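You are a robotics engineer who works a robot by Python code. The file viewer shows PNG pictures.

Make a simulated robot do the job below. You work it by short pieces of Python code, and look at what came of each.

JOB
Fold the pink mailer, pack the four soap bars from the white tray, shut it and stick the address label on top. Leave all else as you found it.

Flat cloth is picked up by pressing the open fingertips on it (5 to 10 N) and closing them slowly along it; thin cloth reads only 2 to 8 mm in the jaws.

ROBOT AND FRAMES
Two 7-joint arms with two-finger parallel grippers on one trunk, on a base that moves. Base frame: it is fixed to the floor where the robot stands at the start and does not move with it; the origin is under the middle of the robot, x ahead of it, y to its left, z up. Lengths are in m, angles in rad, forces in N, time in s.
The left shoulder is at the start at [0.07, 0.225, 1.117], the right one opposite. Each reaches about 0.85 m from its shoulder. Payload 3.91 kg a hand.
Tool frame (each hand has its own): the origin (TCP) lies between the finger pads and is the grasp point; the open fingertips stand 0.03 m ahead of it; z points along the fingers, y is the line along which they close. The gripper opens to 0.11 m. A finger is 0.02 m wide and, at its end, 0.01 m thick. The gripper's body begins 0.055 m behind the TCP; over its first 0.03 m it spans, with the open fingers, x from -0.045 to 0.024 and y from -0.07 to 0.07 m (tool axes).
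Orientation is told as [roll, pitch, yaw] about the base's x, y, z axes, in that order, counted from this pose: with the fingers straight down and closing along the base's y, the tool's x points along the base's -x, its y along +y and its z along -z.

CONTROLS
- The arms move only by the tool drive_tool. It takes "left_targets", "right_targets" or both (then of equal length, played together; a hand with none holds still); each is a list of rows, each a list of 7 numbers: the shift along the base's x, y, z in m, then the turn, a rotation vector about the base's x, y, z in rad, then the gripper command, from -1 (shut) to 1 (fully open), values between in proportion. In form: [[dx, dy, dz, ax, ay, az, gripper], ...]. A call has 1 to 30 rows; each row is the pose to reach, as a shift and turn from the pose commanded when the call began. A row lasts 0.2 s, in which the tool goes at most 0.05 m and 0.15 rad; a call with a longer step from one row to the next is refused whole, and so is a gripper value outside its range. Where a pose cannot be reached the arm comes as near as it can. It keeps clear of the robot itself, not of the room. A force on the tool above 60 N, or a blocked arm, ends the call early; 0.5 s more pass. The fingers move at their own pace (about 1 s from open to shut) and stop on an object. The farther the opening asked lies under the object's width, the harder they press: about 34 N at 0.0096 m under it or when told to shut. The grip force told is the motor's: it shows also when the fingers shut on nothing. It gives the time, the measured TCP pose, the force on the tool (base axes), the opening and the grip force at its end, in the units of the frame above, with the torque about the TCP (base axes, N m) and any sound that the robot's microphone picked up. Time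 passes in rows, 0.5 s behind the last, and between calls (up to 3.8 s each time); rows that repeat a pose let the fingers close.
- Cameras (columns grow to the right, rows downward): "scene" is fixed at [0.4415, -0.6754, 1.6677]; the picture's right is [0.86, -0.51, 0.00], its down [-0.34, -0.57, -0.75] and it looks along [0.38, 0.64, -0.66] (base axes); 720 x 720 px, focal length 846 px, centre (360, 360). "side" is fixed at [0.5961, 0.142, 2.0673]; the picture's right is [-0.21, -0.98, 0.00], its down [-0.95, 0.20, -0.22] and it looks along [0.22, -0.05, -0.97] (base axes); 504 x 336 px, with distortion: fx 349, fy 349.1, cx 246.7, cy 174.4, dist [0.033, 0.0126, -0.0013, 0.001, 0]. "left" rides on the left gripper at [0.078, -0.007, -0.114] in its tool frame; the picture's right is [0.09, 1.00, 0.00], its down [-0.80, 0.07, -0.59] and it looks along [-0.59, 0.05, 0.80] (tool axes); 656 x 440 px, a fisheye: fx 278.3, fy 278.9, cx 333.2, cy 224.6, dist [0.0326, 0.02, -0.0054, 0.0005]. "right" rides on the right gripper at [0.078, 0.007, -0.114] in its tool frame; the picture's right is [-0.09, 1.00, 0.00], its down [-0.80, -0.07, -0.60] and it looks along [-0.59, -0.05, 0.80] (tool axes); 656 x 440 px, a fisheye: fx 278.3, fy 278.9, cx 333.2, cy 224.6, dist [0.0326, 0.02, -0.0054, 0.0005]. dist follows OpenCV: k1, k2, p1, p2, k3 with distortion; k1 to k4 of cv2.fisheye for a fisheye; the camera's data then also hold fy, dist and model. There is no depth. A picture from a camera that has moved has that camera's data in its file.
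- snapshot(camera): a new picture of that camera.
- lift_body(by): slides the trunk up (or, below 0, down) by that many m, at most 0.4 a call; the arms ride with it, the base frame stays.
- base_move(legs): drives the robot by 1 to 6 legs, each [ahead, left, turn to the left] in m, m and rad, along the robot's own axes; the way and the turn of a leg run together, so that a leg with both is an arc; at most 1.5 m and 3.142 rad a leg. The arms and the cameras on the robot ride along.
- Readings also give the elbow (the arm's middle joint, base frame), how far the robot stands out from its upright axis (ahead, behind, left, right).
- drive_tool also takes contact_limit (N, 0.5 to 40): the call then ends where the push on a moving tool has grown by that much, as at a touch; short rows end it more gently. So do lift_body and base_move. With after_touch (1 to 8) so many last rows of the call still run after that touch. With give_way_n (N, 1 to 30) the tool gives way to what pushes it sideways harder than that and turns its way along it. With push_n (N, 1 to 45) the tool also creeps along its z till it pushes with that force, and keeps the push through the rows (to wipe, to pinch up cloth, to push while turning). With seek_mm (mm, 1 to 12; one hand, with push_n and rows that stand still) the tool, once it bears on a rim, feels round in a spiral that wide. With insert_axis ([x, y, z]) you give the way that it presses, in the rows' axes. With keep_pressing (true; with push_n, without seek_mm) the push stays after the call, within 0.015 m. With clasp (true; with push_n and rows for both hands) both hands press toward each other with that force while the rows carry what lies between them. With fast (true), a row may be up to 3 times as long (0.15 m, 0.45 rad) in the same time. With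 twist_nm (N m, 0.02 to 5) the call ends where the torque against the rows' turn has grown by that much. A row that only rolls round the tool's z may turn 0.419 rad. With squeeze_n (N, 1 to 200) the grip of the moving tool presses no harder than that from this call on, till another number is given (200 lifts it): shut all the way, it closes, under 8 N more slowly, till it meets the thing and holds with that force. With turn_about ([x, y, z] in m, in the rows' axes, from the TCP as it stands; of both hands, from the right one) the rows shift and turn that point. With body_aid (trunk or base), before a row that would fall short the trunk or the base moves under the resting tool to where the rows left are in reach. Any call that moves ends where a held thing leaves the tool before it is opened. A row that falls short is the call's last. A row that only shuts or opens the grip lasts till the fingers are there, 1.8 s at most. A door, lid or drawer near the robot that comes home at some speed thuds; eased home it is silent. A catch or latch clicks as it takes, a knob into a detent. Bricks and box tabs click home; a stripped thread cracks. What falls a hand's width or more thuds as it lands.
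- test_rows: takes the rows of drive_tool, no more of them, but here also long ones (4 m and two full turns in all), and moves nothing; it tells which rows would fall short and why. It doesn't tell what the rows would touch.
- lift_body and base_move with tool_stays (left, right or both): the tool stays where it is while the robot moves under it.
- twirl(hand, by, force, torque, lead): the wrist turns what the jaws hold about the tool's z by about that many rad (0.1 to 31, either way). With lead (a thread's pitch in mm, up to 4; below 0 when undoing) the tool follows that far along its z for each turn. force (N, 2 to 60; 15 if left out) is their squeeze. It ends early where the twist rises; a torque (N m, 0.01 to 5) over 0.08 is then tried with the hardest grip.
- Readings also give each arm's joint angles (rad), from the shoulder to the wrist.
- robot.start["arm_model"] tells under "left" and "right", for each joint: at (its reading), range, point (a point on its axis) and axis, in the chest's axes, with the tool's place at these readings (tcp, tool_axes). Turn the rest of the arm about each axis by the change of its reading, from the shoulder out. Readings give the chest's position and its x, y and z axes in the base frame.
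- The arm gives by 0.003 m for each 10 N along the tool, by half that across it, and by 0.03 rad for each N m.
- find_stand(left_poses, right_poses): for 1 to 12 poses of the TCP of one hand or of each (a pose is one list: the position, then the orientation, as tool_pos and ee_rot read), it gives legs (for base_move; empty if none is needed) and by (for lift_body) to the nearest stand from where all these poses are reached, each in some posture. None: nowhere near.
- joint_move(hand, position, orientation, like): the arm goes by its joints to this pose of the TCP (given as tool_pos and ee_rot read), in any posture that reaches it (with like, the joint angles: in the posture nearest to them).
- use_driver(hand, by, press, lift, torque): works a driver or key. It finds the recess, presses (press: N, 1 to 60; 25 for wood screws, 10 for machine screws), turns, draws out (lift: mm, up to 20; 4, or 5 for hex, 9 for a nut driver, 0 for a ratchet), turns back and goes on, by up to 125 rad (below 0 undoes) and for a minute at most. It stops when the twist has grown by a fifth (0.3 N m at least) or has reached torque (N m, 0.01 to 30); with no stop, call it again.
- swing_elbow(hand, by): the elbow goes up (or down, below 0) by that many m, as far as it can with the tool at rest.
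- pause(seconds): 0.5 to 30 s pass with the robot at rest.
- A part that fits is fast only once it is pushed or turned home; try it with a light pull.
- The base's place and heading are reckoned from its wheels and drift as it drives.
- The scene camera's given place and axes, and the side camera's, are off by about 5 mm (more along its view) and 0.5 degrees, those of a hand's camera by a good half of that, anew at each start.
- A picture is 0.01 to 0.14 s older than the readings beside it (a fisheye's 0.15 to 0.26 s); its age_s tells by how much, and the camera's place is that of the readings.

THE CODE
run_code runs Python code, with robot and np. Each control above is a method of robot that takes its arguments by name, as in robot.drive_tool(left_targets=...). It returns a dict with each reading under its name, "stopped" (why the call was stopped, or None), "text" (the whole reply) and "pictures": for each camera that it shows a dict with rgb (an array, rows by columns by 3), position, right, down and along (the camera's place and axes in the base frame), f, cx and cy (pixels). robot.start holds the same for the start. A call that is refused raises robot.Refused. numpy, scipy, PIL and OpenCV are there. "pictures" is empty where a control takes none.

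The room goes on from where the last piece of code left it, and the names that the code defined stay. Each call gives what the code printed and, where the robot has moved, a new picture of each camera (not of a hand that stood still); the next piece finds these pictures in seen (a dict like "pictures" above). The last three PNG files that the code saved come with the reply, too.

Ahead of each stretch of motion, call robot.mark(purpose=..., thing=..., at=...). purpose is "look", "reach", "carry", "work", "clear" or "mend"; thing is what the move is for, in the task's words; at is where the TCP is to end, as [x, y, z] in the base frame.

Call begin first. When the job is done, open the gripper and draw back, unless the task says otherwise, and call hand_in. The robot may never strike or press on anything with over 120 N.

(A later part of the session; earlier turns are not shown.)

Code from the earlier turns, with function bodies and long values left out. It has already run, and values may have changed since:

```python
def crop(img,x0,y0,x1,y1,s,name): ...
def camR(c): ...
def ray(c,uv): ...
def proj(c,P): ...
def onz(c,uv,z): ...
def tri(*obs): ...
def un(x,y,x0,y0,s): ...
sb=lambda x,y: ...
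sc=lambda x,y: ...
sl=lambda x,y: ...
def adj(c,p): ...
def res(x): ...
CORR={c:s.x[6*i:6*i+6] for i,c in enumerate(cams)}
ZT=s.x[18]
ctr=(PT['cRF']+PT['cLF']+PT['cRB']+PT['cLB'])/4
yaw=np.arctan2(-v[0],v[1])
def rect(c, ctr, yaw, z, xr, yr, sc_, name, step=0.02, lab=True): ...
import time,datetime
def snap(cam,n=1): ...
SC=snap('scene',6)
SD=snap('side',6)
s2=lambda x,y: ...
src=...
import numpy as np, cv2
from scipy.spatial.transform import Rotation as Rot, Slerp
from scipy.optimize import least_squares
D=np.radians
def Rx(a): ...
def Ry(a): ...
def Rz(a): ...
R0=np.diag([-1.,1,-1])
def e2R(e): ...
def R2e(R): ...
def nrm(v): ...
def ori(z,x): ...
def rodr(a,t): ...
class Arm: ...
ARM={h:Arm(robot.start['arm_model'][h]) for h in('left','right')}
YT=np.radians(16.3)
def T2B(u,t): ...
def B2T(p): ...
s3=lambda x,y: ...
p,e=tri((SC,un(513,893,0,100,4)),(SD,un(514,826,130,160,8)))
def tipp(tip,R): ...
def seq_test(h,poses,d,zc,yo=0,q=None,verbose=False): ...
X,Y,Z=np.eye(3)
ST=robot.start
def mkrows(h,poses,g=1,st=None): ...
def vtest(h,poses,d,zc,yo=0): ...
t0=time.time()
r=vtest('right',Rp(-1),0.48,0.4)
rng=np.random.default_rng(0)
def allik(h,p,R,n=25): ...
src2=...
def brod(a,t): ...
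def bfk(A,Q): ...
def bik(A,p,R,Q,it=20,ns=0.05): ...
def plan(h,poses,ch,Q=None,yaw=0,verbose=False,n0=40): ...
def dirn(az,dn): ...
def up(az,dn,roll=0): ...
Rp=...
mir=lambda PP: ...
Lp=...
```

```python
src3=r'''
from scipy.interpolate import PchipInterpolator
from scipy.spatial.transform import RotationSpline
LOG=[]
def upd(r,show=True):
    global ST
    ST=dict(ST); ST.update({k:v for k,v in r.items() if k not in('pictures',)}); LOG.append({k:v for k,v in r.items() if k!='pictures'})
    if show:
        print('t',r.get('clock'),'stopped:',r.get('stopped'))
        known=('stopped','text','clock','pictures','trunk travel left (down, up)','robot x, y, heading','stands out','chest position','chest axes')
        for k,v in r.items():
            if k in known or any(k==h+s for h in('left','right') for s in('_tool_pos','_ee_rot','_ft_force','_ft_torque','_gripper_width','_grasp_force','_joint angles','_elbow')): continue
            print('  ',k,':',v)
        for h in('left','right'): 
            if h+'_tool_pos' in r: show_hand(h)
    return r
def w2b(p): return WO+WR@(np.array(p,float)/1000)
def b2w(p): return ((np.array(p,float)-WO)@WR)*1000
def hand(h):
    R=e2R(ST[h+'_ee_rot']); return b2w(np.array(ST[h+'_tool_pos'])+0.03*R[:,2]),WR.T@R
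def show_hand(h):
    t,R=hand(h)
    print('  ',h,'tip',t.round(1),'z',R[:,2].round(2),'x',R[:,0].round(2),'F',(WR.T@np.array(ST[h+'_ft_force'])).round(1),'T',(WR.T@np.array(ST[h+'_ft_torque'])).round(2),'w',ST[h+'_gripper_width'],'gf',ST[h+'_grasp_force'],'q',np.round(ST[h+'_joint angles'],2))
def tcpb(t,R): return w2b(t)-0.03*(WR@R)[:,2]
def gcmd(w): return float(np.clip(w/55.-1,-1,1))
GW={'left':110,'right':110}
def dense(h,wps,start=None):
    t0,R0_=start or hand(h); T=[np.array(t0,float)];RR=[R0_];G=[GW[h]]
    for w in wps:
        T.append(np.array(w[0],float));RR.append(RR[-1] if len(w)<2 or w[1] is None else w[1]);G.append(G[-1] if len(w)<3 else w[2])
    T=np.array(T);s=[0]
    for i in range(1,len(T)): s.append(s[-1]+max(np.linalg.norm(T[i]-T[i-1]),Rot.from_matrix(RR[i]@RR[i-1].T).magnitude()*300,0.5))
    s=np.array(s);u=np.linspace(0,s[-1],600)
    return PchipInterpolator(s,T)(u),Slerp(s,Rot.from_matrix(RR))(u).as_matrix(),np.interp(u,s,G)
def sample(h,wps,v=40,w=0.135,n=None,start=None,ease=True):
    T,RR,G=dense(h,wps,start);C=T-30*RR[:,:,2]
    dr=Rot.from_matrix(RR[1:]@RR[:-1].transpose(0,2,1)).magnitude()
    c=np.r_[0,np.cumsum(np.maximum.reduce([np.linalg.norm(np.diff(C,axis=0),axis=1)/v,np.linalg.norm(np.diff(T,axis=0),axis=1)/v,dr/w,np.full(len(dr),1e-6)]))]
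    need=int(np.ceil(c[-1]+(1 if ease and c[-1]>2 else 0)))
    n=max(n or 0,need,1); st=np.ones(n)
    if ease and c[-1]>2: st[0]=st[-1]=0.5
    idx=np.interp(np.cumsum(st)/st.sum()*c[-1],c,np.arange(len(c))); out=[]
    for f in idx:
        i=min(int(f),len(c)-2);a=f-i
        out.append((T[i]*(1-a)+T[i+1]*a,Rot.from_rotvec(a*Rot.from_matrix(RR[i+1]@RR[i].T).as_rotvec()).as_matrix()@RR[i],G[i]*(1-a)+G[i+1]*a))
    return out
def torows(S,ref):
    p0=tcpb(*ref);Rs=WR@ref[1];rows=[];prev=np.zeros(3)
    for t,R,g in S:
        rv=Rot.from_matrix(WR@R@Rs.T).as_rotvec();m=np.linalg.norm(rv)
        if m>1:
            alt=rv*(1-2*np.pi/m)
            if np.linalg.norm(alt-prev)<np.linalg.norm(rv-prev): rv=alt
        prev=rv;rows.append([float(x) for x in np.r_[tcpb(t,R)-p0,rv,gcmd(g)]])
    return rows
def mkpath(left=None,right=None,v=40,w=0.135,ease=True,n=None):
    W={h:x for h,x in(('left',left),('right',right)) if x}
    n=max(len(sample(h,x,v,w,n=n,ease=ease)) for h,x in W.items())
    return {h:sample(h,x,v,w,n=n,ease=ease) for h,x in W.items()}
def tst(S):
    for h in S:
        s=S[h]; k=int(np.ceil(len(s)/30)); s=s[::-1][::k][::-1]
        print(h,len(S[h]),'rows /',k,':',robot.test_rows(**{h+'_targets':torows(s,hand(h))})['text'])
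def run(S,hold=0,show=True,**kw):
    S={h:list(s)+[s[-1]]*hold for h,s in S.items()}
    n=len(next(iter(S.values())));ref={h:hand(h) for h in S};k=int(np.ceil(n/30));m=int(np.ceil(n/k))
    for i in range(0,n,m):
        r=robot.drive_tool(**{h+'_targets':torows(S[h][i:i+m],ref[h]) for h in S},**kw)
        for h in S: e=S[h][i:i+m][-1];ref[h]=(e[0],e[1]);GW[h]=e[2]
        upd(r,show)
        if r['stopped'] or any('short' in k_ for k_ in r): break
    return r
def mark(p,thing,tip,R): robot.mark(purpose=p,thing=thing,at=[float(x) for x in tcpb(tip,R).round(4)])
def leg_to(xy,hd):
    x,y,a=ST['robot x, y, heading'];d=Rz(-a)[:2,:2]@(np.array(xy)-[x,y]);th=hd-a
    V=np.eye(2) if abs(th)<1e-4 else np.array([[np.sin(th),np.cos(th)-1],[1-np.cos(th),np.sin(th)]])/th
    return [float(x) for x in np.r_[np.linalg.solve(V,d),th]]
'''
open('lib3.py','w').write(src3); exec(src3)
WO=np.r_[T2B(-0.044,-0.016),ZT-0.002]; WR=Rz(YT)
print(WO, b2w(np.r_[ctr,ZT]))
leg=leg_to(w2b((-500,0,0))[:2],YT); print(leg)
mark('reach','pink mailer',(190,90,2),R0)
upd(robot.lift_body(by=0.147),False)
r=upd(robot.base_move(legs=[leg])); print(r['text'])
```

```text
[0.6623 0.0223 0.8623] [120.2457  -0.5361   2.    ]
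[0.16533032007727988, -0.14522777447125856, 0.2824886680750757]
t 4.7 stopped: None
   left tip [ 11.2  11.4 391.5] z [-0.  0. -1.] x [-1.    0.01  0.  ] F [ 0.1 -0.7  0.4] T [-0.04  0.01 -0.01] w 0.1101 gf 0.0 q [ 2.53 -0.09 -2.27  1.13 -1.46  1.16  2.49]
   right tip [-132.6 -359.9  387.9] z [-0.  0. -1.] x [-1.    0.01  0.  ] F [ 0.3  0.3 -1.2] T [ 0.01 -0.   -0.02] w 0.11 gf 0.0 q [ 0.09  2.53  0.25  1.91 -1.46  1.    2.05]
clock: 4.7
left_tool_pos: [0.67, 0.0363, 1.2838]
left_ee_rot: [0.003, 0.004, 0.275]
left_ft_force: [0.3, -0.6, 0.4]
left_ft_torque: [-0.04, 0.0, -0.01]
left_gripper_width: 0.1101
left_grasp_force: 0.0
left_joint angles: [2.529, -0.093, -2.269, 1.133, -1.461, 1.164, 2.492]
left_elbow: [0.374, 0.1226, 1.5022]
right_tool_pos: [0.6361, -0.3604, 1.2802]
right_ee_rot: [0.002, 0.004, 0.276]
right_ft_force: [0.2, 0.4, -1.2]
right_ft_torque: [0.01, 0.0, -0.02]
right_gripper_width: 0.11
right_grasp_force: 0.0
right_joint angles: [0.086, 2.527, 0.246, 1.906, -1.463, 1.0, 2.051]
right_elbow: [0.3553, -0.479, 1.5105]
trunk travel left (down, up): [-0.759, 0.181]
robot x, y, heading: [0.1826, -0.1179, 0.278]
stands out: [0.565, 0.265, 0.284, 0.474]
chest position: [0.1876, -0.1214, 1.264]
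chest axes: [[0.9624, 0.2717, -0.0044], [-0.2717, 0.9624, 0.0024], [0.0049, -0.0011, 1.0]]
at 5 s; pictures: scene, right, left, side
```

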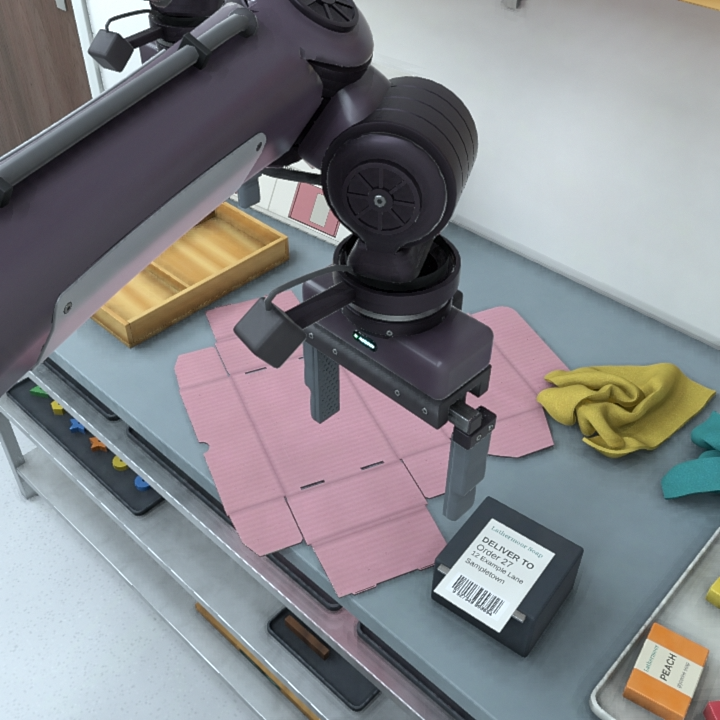

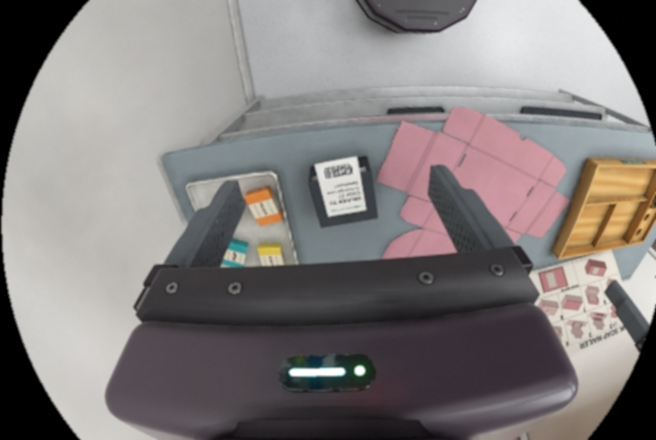

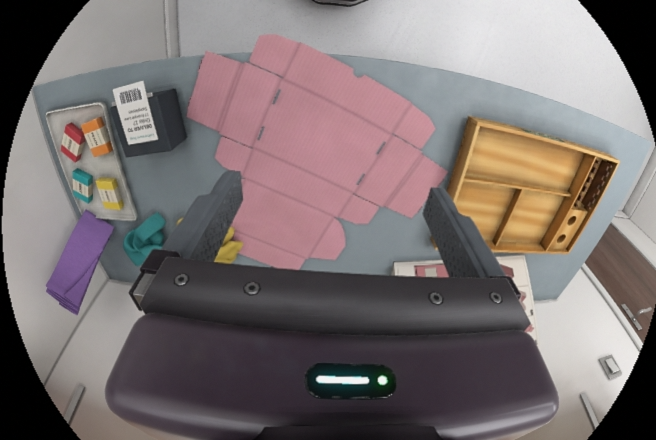

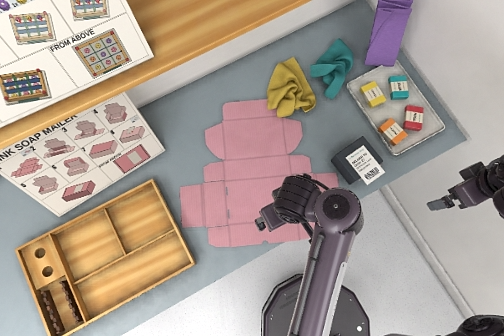

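```python
src4=r'''
from PIL import Image
ANG0=dict(f=0,b=0,lid=0,flap=0,efL=0,efR=0,ebL=0,ebR=0,wL=0,wR=0,sL=0,sR=0,tL=0,tR=0,iL=0,iR=0)
def hinge(p,ax,deg):
    R=rodr(nrm(ax),D(deg));T=np.eye(4);T[:3,:3]=R;p=np.array([p[0],p[1],0.]);T[:3,3]=p-R@p;return T
def panels(a,pose=(0,0,0),z=1.0,tilt=0):
    A=dict(ANG0);A.update(a);T0=np.eye(4);T0[:3,:3]=Rz(D(pose[2]));T0[:3,3]=[pose[0],pose[1],z]
    T0=T0@hinge((76,0),(0,1,0),tilt)
    o={};add=lambda n,T,pts:o.__setitem__(n,(T@np.c_[np.array(pts,float),np.zeros(len(pts)),np.ones(len(pts))].T).T[:,:3])
    add('floor',T0,[(-76,-120),(-76,120),(76,120),(76,-120)])
    Tf=T0@hinge((-76,0),(0,1,0),A['f']);Tb=T0@hinge((76,0),(0,-1,0),A['b']);Tl=Tb@hinge((150,0),(0,-1,0),A['lid']);Tp=Tl@hinge((300,0),(0,-1,0),A['flap'])
    add('front',Tf,[(-76,-117.5),(-76,117.5),(-151,117.5),(-151,10),(-144,8),(-141,0),(-144,-8),(-151,-10),(-151,-117.5)])
    add('back',Tb,[(76,-117.5),(76,117.5),(150,117.5),(150,-117.5)]);add('lid',Tl,[(150,-110.5),(150,110.5),(300,110.5),(300,-110.5)])
    add('flap',Tp,[(300,-106),(300,106),(353,106),(365,101),(370,89),(370,-89),(365,-101),(353,-106)])
    for s,n in((1,'L'),(-1,'R')):
        m=lambda P:[(x,s*y) for x,y in P];ax=(s,0,0)
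        add('ef'+n,Tf@hinge((0,s*117.5),ax,A['ef'+n]),m([(-79,117.5),(-79,189),(-81,191),(-133,191),(-146,167),(-149,117.5)]))
        add('eb'+n,Tb@hinge((0,s*117.5),ax,A['eb'+n]),m([(79,117.5),(79,189),(81,191),(133,191),(145,167),(148,117.5)]))
        add('w'+n,Tl@hinge((0,s*110.5),ax,A['w'+n]),m([(153,110.5),(159,130),(170,143),(185,155),(200,166),(216,176.5),(270,176.5),(294,110.5)]))
        Ts=T0@hinge((0,s*120),ax,A['s'+n]);Tt=Ts@hinge((0,s*196),ax,A['t'+n]);Ti=Tt@hinge((0,s*203),ax,A['i'+n])
        add('s'+n,Ts,m([(-77,120),(-77,196),(77,196),(77,120)]));add('t'+n,Tt,m([(-74,196),(-74,203),(74,203),(74,196)]))
        add('i'+n,Ti,m([(-73,203),(-70.5,276),(-54,276),(-54,279),(-26,279),(-26,276),(26,276),(26,279),(54,279),(54,276),(70.5,276),(73,203)]))
        for k,sx in enumerate((1,-1)): add('slot%s%d'%(n,k),T0,m([(sx*25,113),(sx*55,113),(sx*55,117),(sx*25,117)]))
    return o
def hboxes(w):
    B=[]
    for s in(1,-1):
        B+=[((0,s*(w/2+5),20),(10,5,10)),((0,s*(w/2+5.5),-15),(10,5.5,25)),((0,s*(w/2+7),-47),(12,8,8))]
    B+=[((0,0,-85),(24,62,30)),((-35,0,-92),(11,22,22)),((0,0,-135),(42,42,20)),((0,0,-190),(48,48,40)),((86,0,-123),(24,22,24)),((50,0,-125),(25,8,6))]
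    return B
def hdist(tip,R,w,pts):
    q=(pts-(np.array(tip)-30*R[:,2]))@R;out=[]
    for c,e in hboxes(w):
        d=np.abs(q-c)-e;out.append((np.linalg.norm(np.maximum(d,0),axis=1)+np.minimum(d.max(1),0)).min())
    out=np.array(out);return out[[0,1,3,4]].min(),np.delete(out,[0,1,3,4]).min()
def hpts(tip,R,w):
    g=np.array([(a,b,c) for a in(-1,-.5,0,.5,1) for b in(-1,-.5,0,.5,1) for c in(-1,-.5,0,.5,1) if max(abs(a),abs(b),abs(c))==1])
    return np.concatenate([(np.array(c)+g*e)@R.T for c,e in hboxes(w)])+np.array(tip)-30*R[:,2]
def fill(P,st=5):
    o=P[0];u=nrm(P[1]-o);n=nrm(np.cross(P[1]-o,P[-1]-o) if np.linalg.norm(np.cross(P[1]-o,P[-1]-o))>1 else np.cross(P[1]-o,P[2]-o));v=np.cross(n,u)
    q=np.c_[(P-o)@u,(P-o)@v].astype(np.float32);pts=[]
    for a in np.arange(q[:,0].min(),q[:,0].max(),st):
        for b in np.arange(q[:,1].min(),q[:,1].max(),st):
            if cv2.pointPolygonTest(q,(float(a),float(b)),False)>0: pts.append(o+a*u+b*v)
    for i in range(len(P)):
        a,b=P[i],P[(i+1)%len(P)];k=int(np.linalg.norm(b-a)/3)+1;pts+=[a+(b-a)*j/k for j in range(k)]
    return np.array(pts)
def clear(tip,R,w,PN,lim=15,extra=True):
    out={}
    for n,P in PN.items():
        if n.startswith('slot'): continue
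        if np.linalg.norm(P.mean(0)-tip)>420: continue
        f,b=hdist(tip,R,w,fill(P,7))
        if f<lim: out[n+':fing']=round(f)
        if b<lim: out[n+':BODY']=round(b)
    if extra:
        H=hpts(tip,R,w)
        for n,(lo,hi) in OBST.items():
            lo,hi=np.array(lo),np.array(hi);d=np.abs(H-(lo+hi)/2)-(hi-lo)/2;d=(np.linalg.norm(np.maximum(d,0),axis=1)+np.minimum(d.max(1),0)).min()
            if d<lim: out[n]=round(d)
    return out
OBST={'table':((-45,-750,-300),(560,900,0)),'tray':((36,291,0),(352,760,49)),'disp':((-15,-415,0),(135,-287,73))}
def overlay(c,PN,name,box=None,s=2,hands=(),col=(0,255,0),pts=None):
    H,W=c['rgb'].shape[:2];x0,y0,x1,y1=box or(0,0,W,H)
    im=cv2.resize(c['rgb'][y0:y1,x0:x1],None,fx=s,fy=s,interpolation=cv2.INTER_CUBIC).copy()
    def line(a,b,col):
        p=np.array([w2b(a+(b-a)*t) for t in np.linspace(0,1,8)])
        if((p-c['position'])@c['along']).min()<0.005: return
        uv=(proj(c,p)-[x0,y0]+.5)*s-.5;cv2.polylines(im,[(uv*16).astype(np.int32)],False,col,1,cv2.LINE_AA,4)
    for n,P in(PN or{}).items():
        for i in range(len(P)): line(P[i],P[(i+1)%len(P)],col)
    for h in hands:
        t,R=hand(h)
        for cc,e in hboxes(ST[h+'_gripper_width']*1000):
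            V={k:(np.array(cc)+np.array(k)*e)@R.T+t-30*R[:,2] for k in[(a,b,d) for a in(-1,1) for b in(-1,1) for d in(-1,1)]}
            for k in V:
                for j in range(3):
                    if k[j]<0: k2=list(k);k2[j]=1;line(V[k],V[tuple(k2)],(255,255,0))
    if pts is not None:
        for p in pts: cv2.circle(im,tuple(int(x) for x in(proj(c,w2b(p))[0]-[x0,y0]+.5)*s),3,(0,0,255),-1)
    if name: Image.fromarray(im).save(name)
    return im
'''
open('lib4.py','w').write(src4); exec(src4)
pose0=(120.2,-0.5,np.degrees(yaw-YT))
PN=panels({},pose0,2)
overlay(seen['left'],PN,'a.png',(40,10,500,290),2.8)
overlay(seen['right'],PN,'b.png',(280,80,620,280),3.5)
overlay(adj(seen['scene'],CORR['scene']),None,'c.png',(180,40,560,560),2.2,hands=('right',));
```

```text
at 5 s; pictures: a.png, b.png, c.png
```

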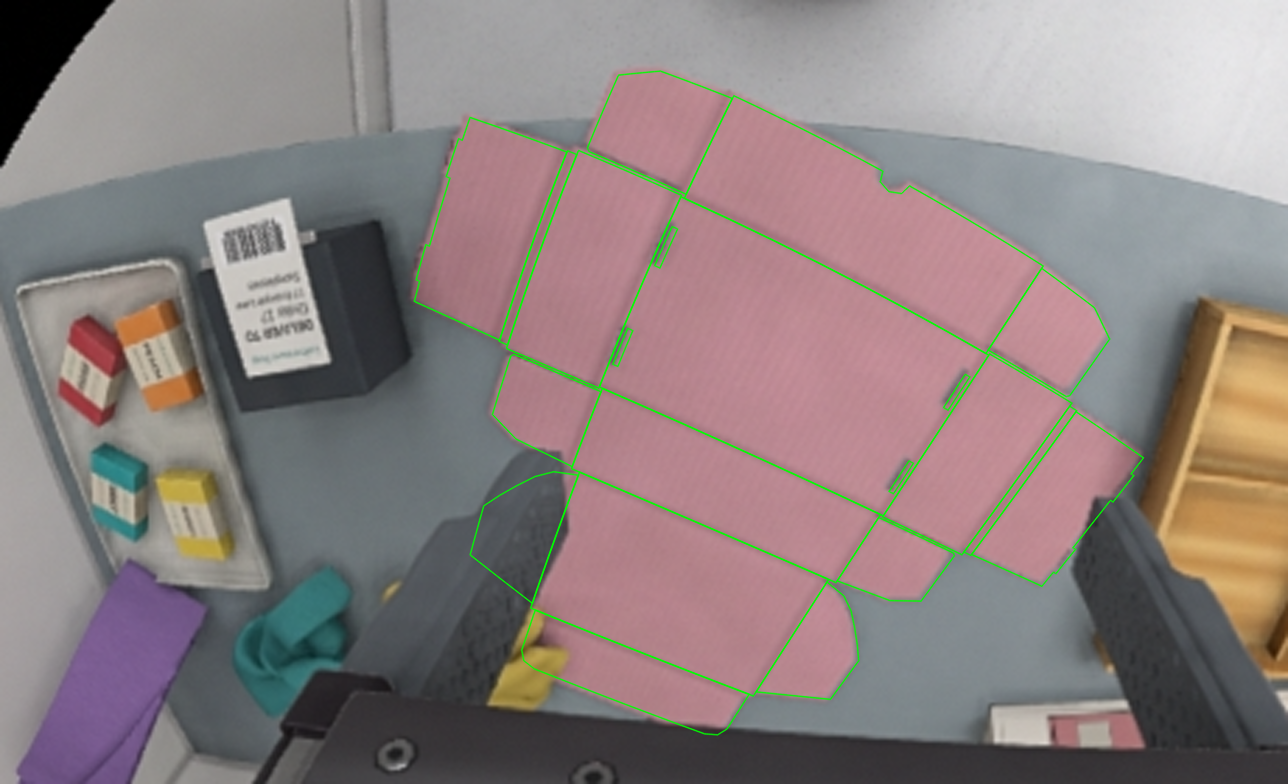

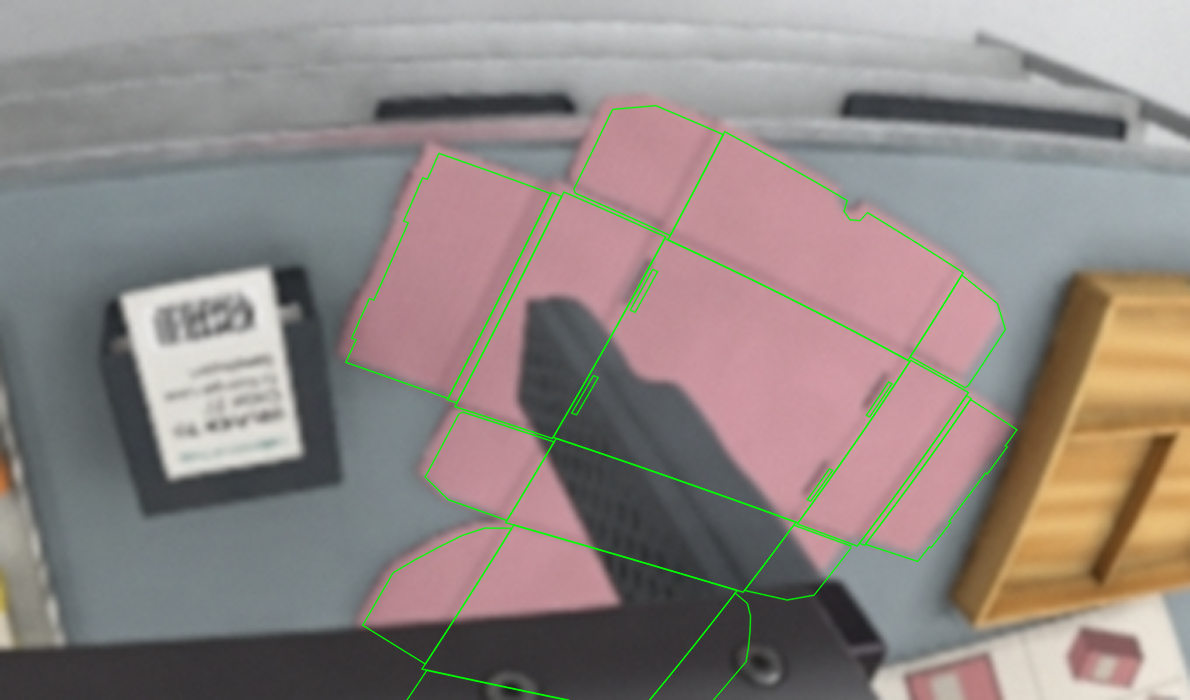

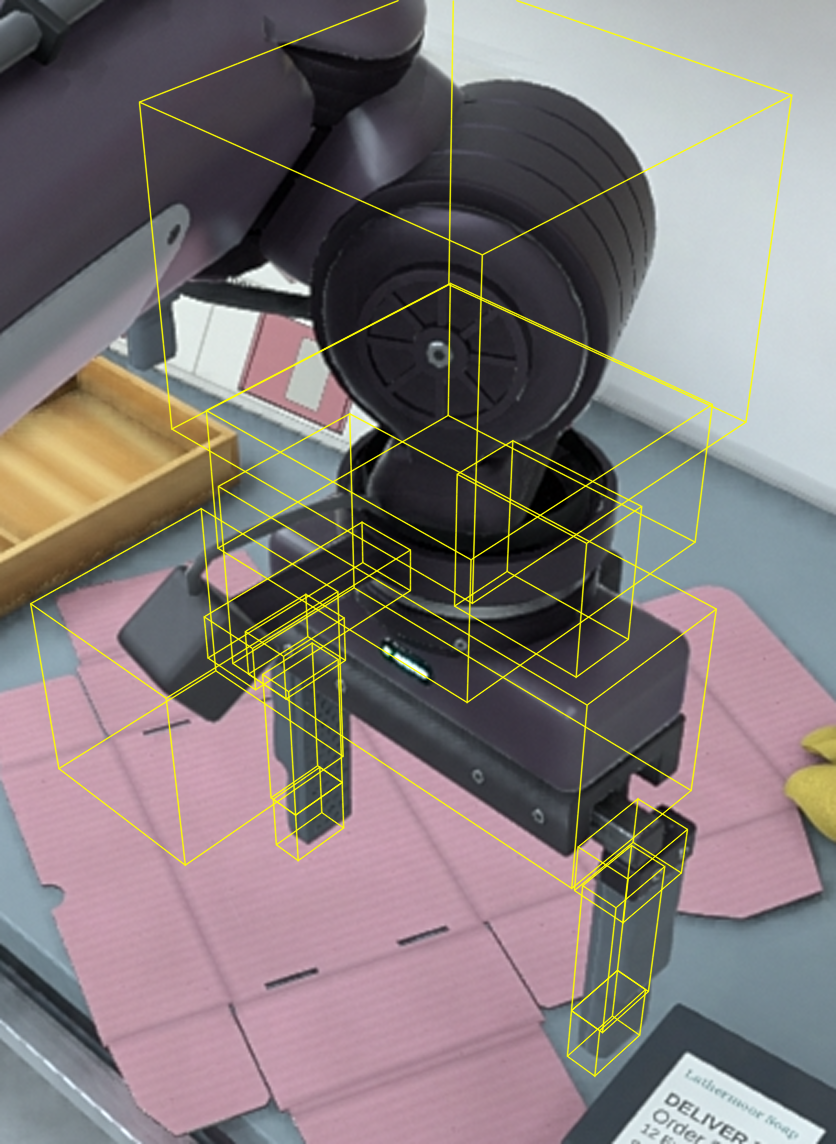

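```python
def hboxes(w):
    B=[]
    for s in(1,-1):
        B+=[((0,s*(w/2+5),20),(10,5,10)),((0,s*(w/2+7),-15),(10,7,25)),((0,s*(w/2+7),-47),(12,8,8))]
    B+=[((0,0,-83),(24,57,28)),((-35,0,-92),(11,22,22)),((0,0,-130),(37,37,20)),((0,0,-190),(40,40,40)),((85,0,-122),(20,18,20)),((50,0,-125),(25,8,6))]
    return B
def chest(): return b2w(ST['chest position'])/1000
def chyaw(): return ST['robot x, y, heading'][2]-YT
print(chest(),chyaw())
def dpose(s): return (pose0[0]*(1-s)**1.5,pose0[1]*(1-s),pose0[2]*(1-(3*s**2-2*s**3)**1.5))
for s in np.linspace(0,1,11):
    P=np.concatenate([fill(p,50) for p in panels({},dpose(s)).values()])
    dt=np.hypot(np.maximum(36-P[:,0],0),np.maximum(292-P[:,1],0)).min()
    dp=np.array([[17,-297],[122,-287],[135,-402],[30,-413]],np.float32)
    dd=min(-cv2.pointPolygonTest(dp,(float(a),float(b)),True) for a,b,_ in P)
    print(round(s,1),np.round(dpose(s),1),round(dt),round(dd))
def onblank(pose,p): return np.r_[np.array(pose[:2])+Rz(D(pose[2]))[:2,:2]@np.array(p[:2]),p[2]]
for tilt in (0,10,18):
    RL=lambda a:Rz(D(a-45))@Ry(D(-tilt))@R0
    wp=[(onblank(pose0,(20,90,40)),RL(pose0[2])),(onblank(pose0,(20,90,0)),RL(pose0[2]))]+[(onblank(dpose(s),(20,90,0)),RL(dpose(s)[2])) for s in np.linspace(.2,1,5)]
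    tst(mkpath(left=wp)); print(plan('left',[('p%d'%i,*w) for i,w in enumerate(wp)],chest(),ST['left_joint angles'],chyaw())[:2])
def swing(th,y,r=200,n=10): return np.array([76-r*np.cos(D(th))-n*np.sin(D(th)),y,1+r*np.sin(D(th))-n*np.cos(D(th))])
for az in(0,20,40):
  for y in(-60,30):
    PP=[('pre',(-200,y,-35),up(az,30))]+[('s%d'%t,swing(t,y),up(az,30)) for t in(-7,20,45,75)]
    a,b,Q=plan('right',PP,chest(),None,chyaw());print(az,y,a,b,Q[0].round(2),Q[-1].round(2))
```

```text
[-0.4959 -0.0047  0.4017] -0.006488668075075699
0.0 [120.2  -0.5 -23.4] 11 10
0.1 [102.6  -0.4 -23.2] 11 11
0.2 [ 86.   -0.4 -22.6] 10 12
0.3 [ 70.4  -0.4 -21. ] 9 12
0.4 [ 55.9  -0.3 -18.5] 8 11
0.5 [ 42.5  -0.2 -15.1] 7 10
0.6 [ 30.4  -0.2 -11.2] 9 10
0.7 [19.8 -0.1 -7.1] 14 11
0.8 [10.8 -0.1 -3.5] 15 12
0.9 [ 3.8 -0.  -1. ] 14 14
1.0 [ 0. -0. -0.] 13 14
left 17 rows / 1 : left hand would fall short: row 10, 11, 12 (row 10: joint 3 at its end (1 is at the shoulder); short by 0.038 m and 0.122 rad; another posture of the arm reaches the last pose; with body_aid the robot looks for a place from which the rows are in reach)
([('p0', 18), ('p1', 22)], np.float64(0.02))
left 17 rows / 1 : every row is in reach
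([], np.float64(0.26))
left 17 rows / 1 : every row is in reach
([], np.float64(0.41))
0 -60 [] 0.1 [-0.92  0.07 -0.71  2.06  0.67  0.01  2.9 ] [-0.02 -0.29 -0.74  2.19  1.3  -0.78  2.13]
0 30 [] 0.06 [ 0.85  0.1  -2.11  1.87 -0.64 -1.95 -0.42] [ 0.84  0.32 -1.17  2.04 -0.6  -1.68 -1.36]
20 -60 [] 0.06 [-0.08  0.79 -1.54  2.11  1.1  -0.37 -2.91] [ 0.54  0.8  -0.79  2.31 -0.6  -1.06 -1.68]
20 30 [] 0.21 [-0.82  0.11 -0.76  2.02  0.45 -0.12  2.79] [ 0.01 -0.2  -0.77  2.14  0.94 -1.03  2.38]
40 -60 [] 0.07 [-0.13  1.04 -1.29  2.18  0.56 -0.24 -2.76] [ 0.78  1.06 -0.95  2.26 -0.57 -0.5  -1.69]
40 30 [] 0.17 [ 0.22  0.75 -1.7   2.07  0.79 -0.46 -2.82] [ 0.97  0.77 -1.18  2.16 -0.59 -0.73 -1.61]
at 5 s; pictures: scene, side
```

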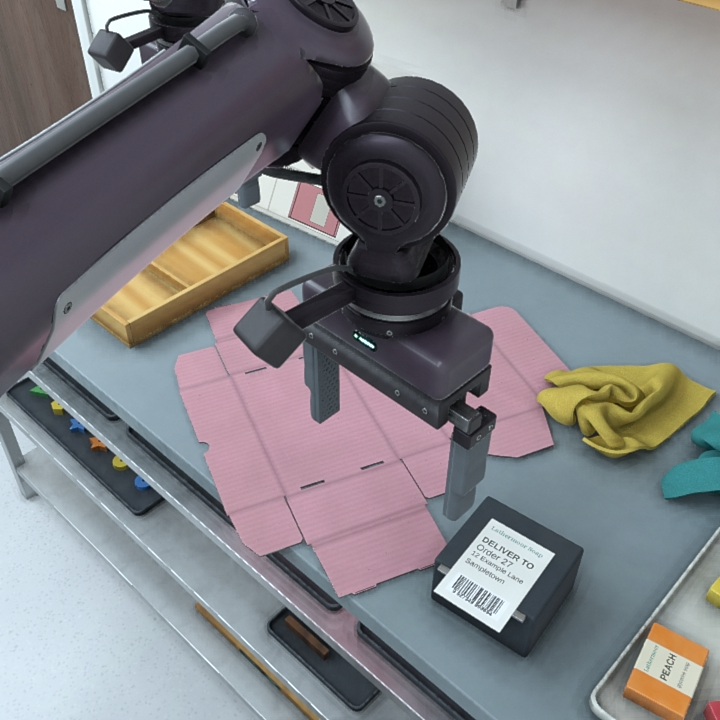

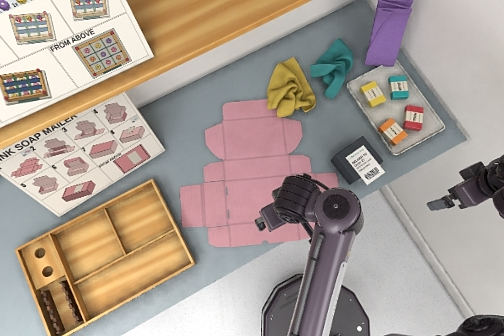

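```python
RL=lambda a:Rz(D(a-45))@Ry(D(-15))@R0
cL=(20,90)
p1=onblank(pose0,(*cL,18))
mark('reach','pink mailer',onblank(pose0,(*cL,4)),RL(pose0[2]))
S=mkpath(left=[(p1+[-10,0,60],RL(pose0[2])),(p1,RL(pose0[2]))],v=45); tst(S); run(S)
r=run(mkpath(left=[(onblank(pose0,(*cL,-2)),)],v=3,ease=False),contact_limit=3)
r2=upd(robot.pause(seconds=0.5)) if False else None
c=r['pictures']['left']
overlay(c,PN,'a.png',None,2,hands=('left',));
```

```text
left 12 rows / 1 : every row is in reach
t 8.1 stopped: None
   left joints allow a turn about the tool's z of : [4.538, -2.618]
   left tip [173.2  76.6  19.7] z [ 0.1  -0.24 -0.97] x [-0.36  0.9  -0.26] F [-0.7  0.8 -0.3] T [0.01 0.01 0.02] w 0.1101 gf 0.0 q [ 1.61  0.12 -2.24  0.77 -0.81  0.57  1.29]
   right tip [-134.8 -358.1  387.8] z [-0.  0. -1.] x [-1.    0.01  0.  ] F [-0.6  0.4  0.3] T [0.02 0.02 0.  ] w 0.11 gf 0.0 q [ 0.09  2.52  0.24  1.91 -1.46  1.    2.05]
t 10.1 stopped: stopped in row 7 (left hand): the force on the tool changed by as much as was asked; the commanded pose now lies on the row's line, as far along as the tool got
   left joints allow a turn about the tool's z of : [4.538, -2.269]
   stopped in row 7 (left hand) : the force on the tool changed by as much as was asked; the commanded pose now lies on the row's line, as far along as the tool got
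   left tip [173.8  73.8   2.5] z [ 0.1  -0.24 -0.97] x [-0.36  0.9  -0.26] F [-0.7  0.   0.8] T [-0.01  0.02  0.  ] w 0.1101 gf 0.0 q [ 1.57  0.1  -2.24  0.73 -0.8   0.58  1.28]
   right tip [-134.4 -358.   387.6] z [-0.  0. -1.] x [-1.    0.01  0.  ] F [-0.1  0.7  0.8] T [-0.03  0.02 -0.01] w 0.11 gf 0.1 q [ 0.09  2.52  0.24  1.91 -1.46  1.    2.05]
Traceback (most recent call last):
  File "code12", line 9, in <module>
    c=r['pictures']['left']
      ~~~~~~~~~~~~~^^^^^^^^
KeyError: 'left'
at 10 s; pictures: scene, left, side
```

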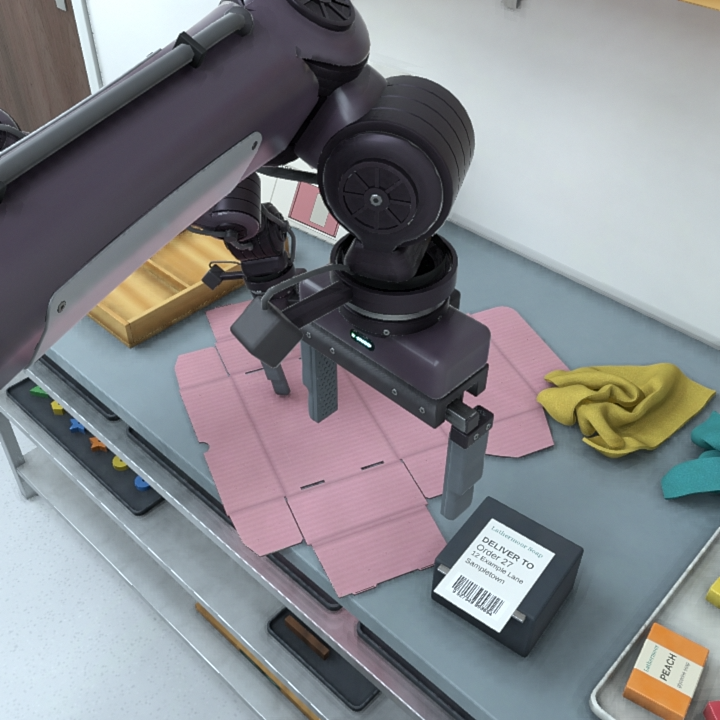

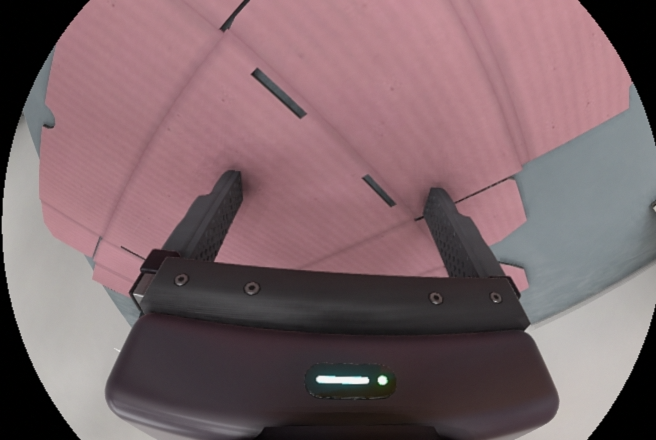

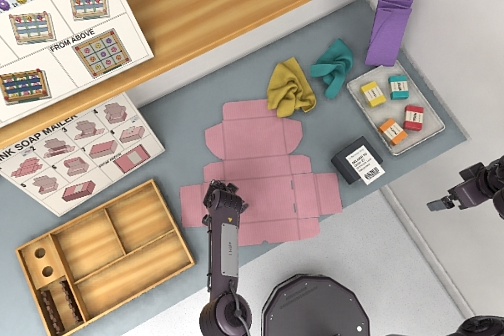

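```python
mark('work','pink mailer',onblank(dpose(1),(*cL,2)),RL(0))
wp=[(onblank(dpose(s),(*cL,2.5)),RL(dpose(s)[2])) for s in (0.1,0.2,0.3,0.45)]
S=mkpath(left=wp,v=12); t,R=hand('left'); S['left']=[(t,R,110)]*3+S['left']
r=run(S,push_n=8)
c=snap('left'); overlay(c,panels({},dpose(0.45),0),'a.png',None,2)
overlay(snap('side'),panels({},dpose(0.45),0),'b.png',(150,40,420,280),4);
```

```text
t 12.7 stopped: None
   left joints allow a turn about the tool's z of : [4.712, -1.92]
   left tip [97.9 76.6  2.7] z [ 0.12 -0.24 -0.96] x [-0.45  0.85 -0.27] F [ 4.9 -0.7 11. ] T [-0.13  0.08 -0.06] w 0.11 gf 0.0 q [ 1.63  0.38 -2.09  1.27 -0.83  0.22  1.48]
   right tip [-135.4 -358.8  388.8] z [-0.  0. -1.] x [-1.    0.01  0.  ] F [0.9 0.1 0.7] T [-0.   -0.01  0.01] w 0.11 gf 0.0 q [ 0.09  2.52  0.24  1.91 -1.46  1.    2.05]
at 13 s; pictures: scene, left, side, a.png, b.png
```

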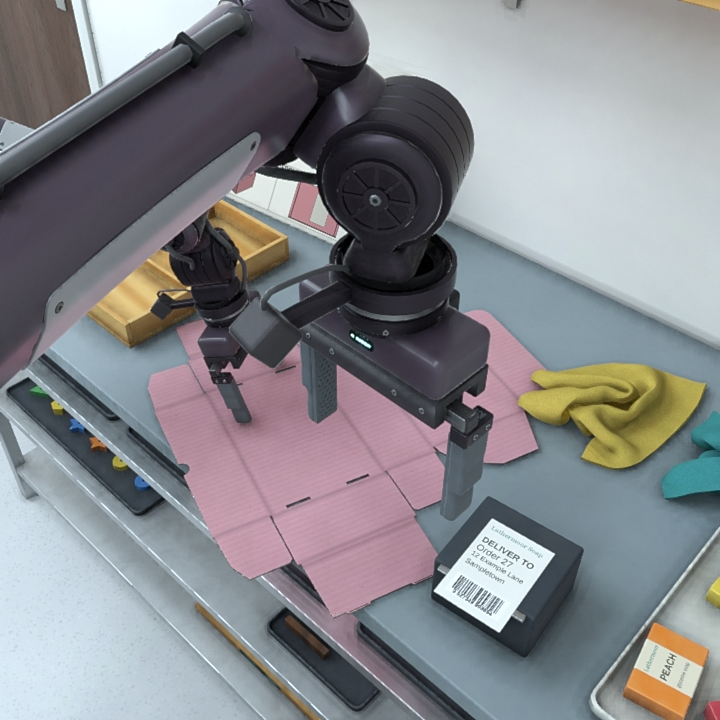

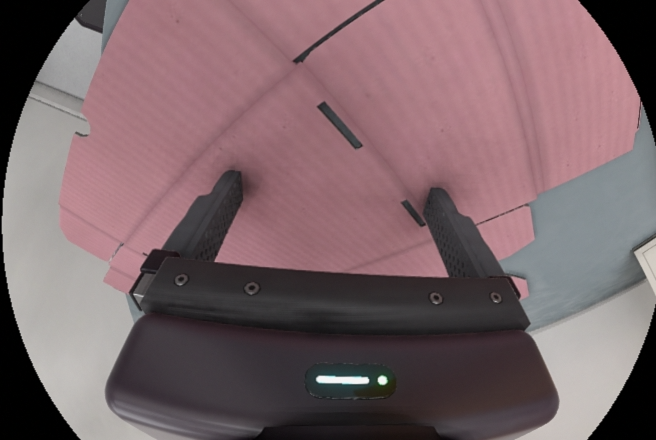

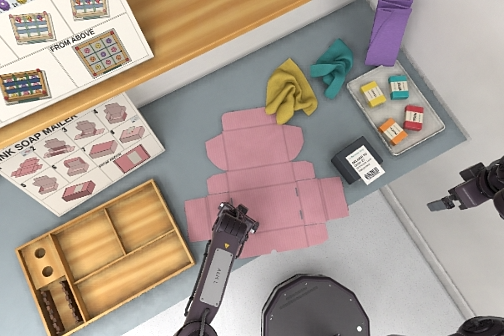

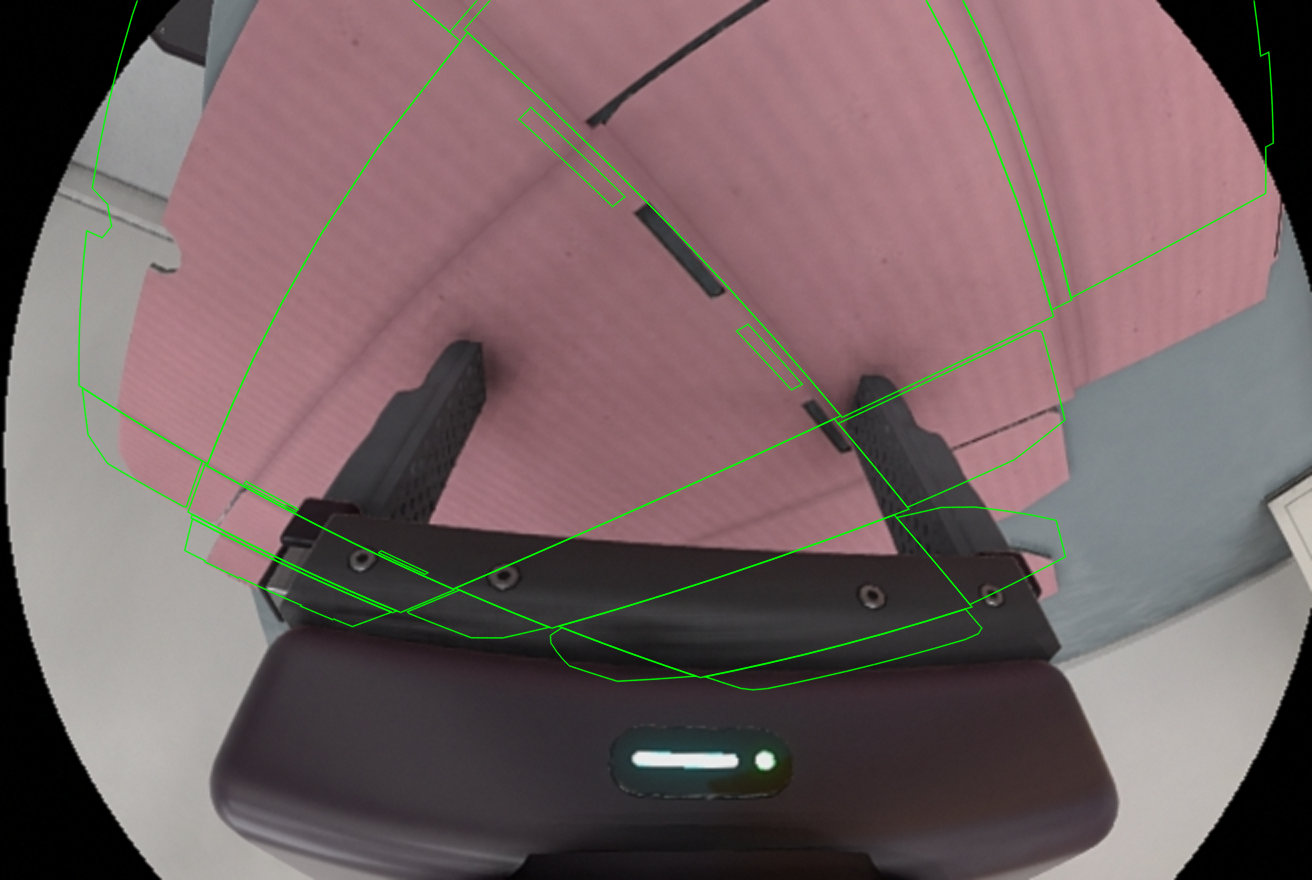

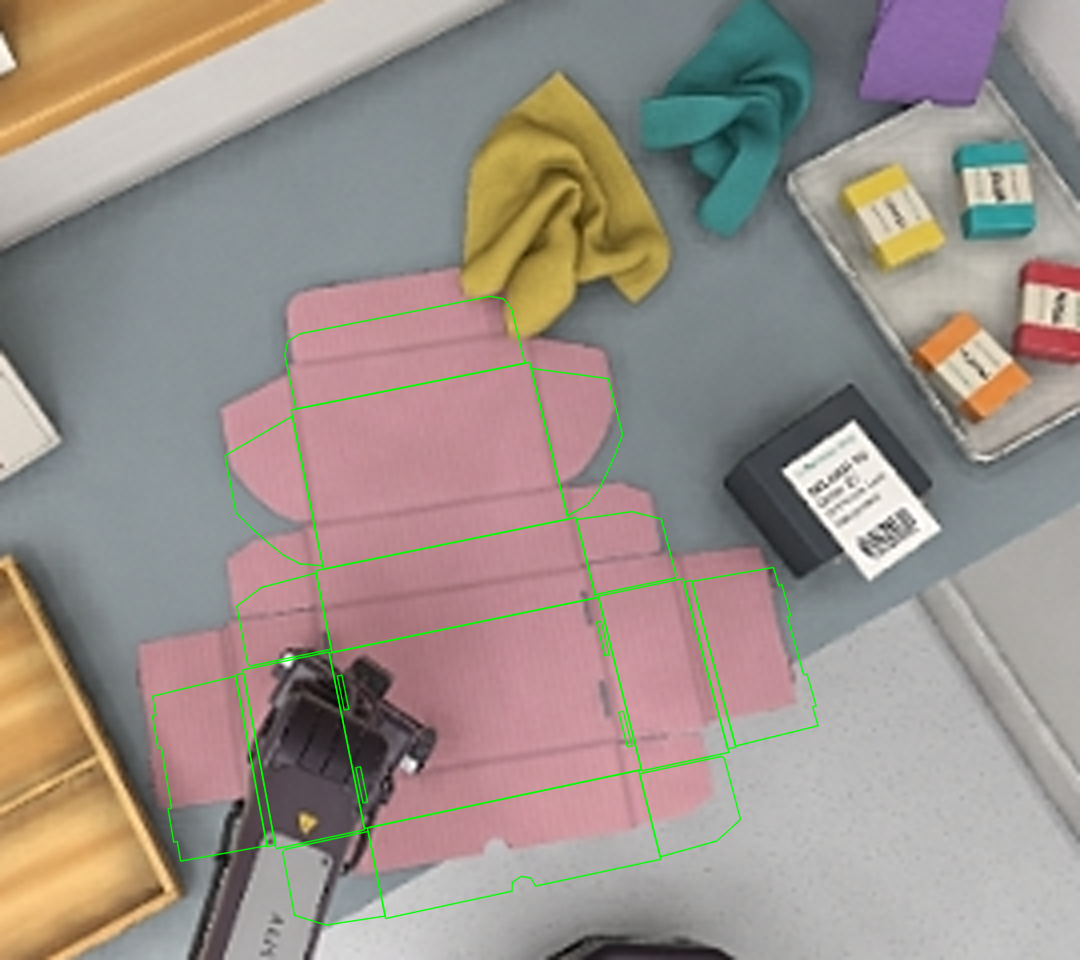

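```python
src5=r'''
def pinkness(rgb):
    f=cv2.GaussianBlur(rgb.astype(np.float32),(0,0),0.6); return (f[...,0]-f[...,1])/(f.sum(2)/3+10)-np.maximum(f[...,1]-f[...,2]-12,0)/(f.sum(2)/3+10)*1.5
def fitpts(obs,a,pose,free,z=0.0,tilt=0):
    # obs: (camera, panel, vertex or (v1,v2,frac) , uv)
    def unpack(x):
        A=dict(a);P=list(pose);zz=z;tt=tilt
        for k,v in zip(free,x):
            if k in('X','Y','yaw'): P[('X','Y','yaw').index(k)]=v
            elif k=='z': zz=v
            elif k=='tilt': tt=v
            else: A[k]=v
        return A,P,zz,tt
    def res(x):
        PN=panels(*unpack(x));r=[]
        for c,n,i,uv in obs:
            if isinstance(i,tuple) and len(i)==2:
                q=proj(c,np.array([w2b(PN[n][i[0]]*(1-f)+PN[n][i[1]]*f) for f in np.linspace(-.2,1.2,60)]));j=min(np.argmin(np.linalg.norm(q-uv,axis=1)),58);d=nrm(q[j+1]-q[j]);e=np.array(uv)-q[j];r.append(d[0]*e[1]-d[1]*e[0])
            else:
                p=PN[n].mean(0) if i=='c' else PN[n][i];r+=list(proj(c,w2b(p))[0]-uv)
        return np.array(r)
    g=lambda k:pose[('X','Y','yaw').index(k)] if k in('X','Y','yaw') else z if k=='z' else tilt if k=='tilt' else a.get(k,0)
    s=least_squares(res,[float(g(k)) for k in free],diff_step=None,x_scale=1.0)
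    print(dict(zip(free,s.x.round(1).tolist())),'res',s.fun.round(1));return unpack(s.x)
'''
open('lib5.py','w').write(src5); exec(src5)
c=snap('left');sd=snap('side',2)
u2=lambda x,y:un(x,y,0,0,2);u4=lambda x,y:un(x,y,150,40,4)
a,pose1,zz,_=fitpts([(c,'slotL1','c',u2(680,250)),(c,'slotL0','c',u2(828,427)),(c,'front',5,u2(180,257)),(c,'floor',1,u2(598,122)),(c,'iL',10,u2(1266,298))],{},dpose(.3),['X','Y','yaw','z'])
fitpts([(sd,'slotR1','c',u4(605,698)),(sd,'slotR0','c',u4(586,609)),(sd,'front',5,u4(496,839)),(sd,'iL',10,u4(138,645)),(sd,'iR',10,u4(760,548)),(sd,'iR',1,u4(795,705)),(sd,'wL',6,u4(221,410))],{},dpose(.3),['X','Y','yaw'])
t,R=hand('left');print(Rz(D(-pose1[2]))[:2,:2]@(t[:2]-pose1[:2]))
a=np.hstack([cv2.resize(SD['rgb'][40:140,240:340],None,fx=6,fy=6,interpolation=cv2.INTER_CUBIC),cv2.resize(sd['rgb'][40:140,240:340],None,fx=6,fy=6,interpolation=cv2.INTER_CUBIC)]);Image.fromarray(a).save('a.png')
print(LOG[-1]['text'])
```

```text
{'X': 76.4, 'Y': -5.7, 'yaw': -19.7, 'z': 3.6} res [ 1.5 -0.6 -0.5 -1.2 -2.6  1.3  0.8  1.  -1.3 -0.9]
{'X': 83.5, 'Y': -1.6, 'yaw': -19.6} res [-0.1  0.3  0.2 -0.1 -0.6  0.1 -0.1 -0.1  0.2 -0.4  0.5 -0.  -0.   0.2]
[-7.4105 84.6843]
clock: 12.7
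left_tool_pos: [0.7292, 0.129, 0.894]
left_ee_rot: [-0.001, -0.269, -0.799]
left_ft_force: [4.9, 0.7, 11.0]
left_ft_torque: [-0.15, 0.04, -0.06]
left_gripper_width: 0.11
left_grasp_force: 0.0
left_joint angles: [1.63, 0.384, -2.087, 1.272, -0.833, 0.223, 1.475]
left_elbow: [0.4369, 0.2866, 1.2722]
right_tool_pos: [0.6331, -0.3601, 1.2811]
right_ee_rot: [0.002, 0.002, 0.276]
right_ft_force: [0.8, 0.3, 0.7]
right_ft_torque: [0.0, -0.01, 0.01]
right_gripper_width: 0.11
right_grasp_force: 0.0
right_joint angles: [0.086, 2.524, 0.243, 1.906, -1.461, 0.998, 2.049]
right_elbow: [0.3553, -0.4808, 1.5108]
left joints allow a turn about the tool's z of: [4.712, -1.92]
trunk travel left (down, up): [-0.759, 0.181]
robot x, y, heading: [0.1824, -0.1178, 0.278]
stands out: [0.662, 0.265, 0.401, 0.473]
chest position: [0.1859, -0.1196, 1.2634]
chest axes: [[0.9624, 0.2717, -0.0031], [-0.2717, 0.9624, 0.001], [0.0033, -0.0001, 1.0]]
at 13 s; pictures: a.png
```

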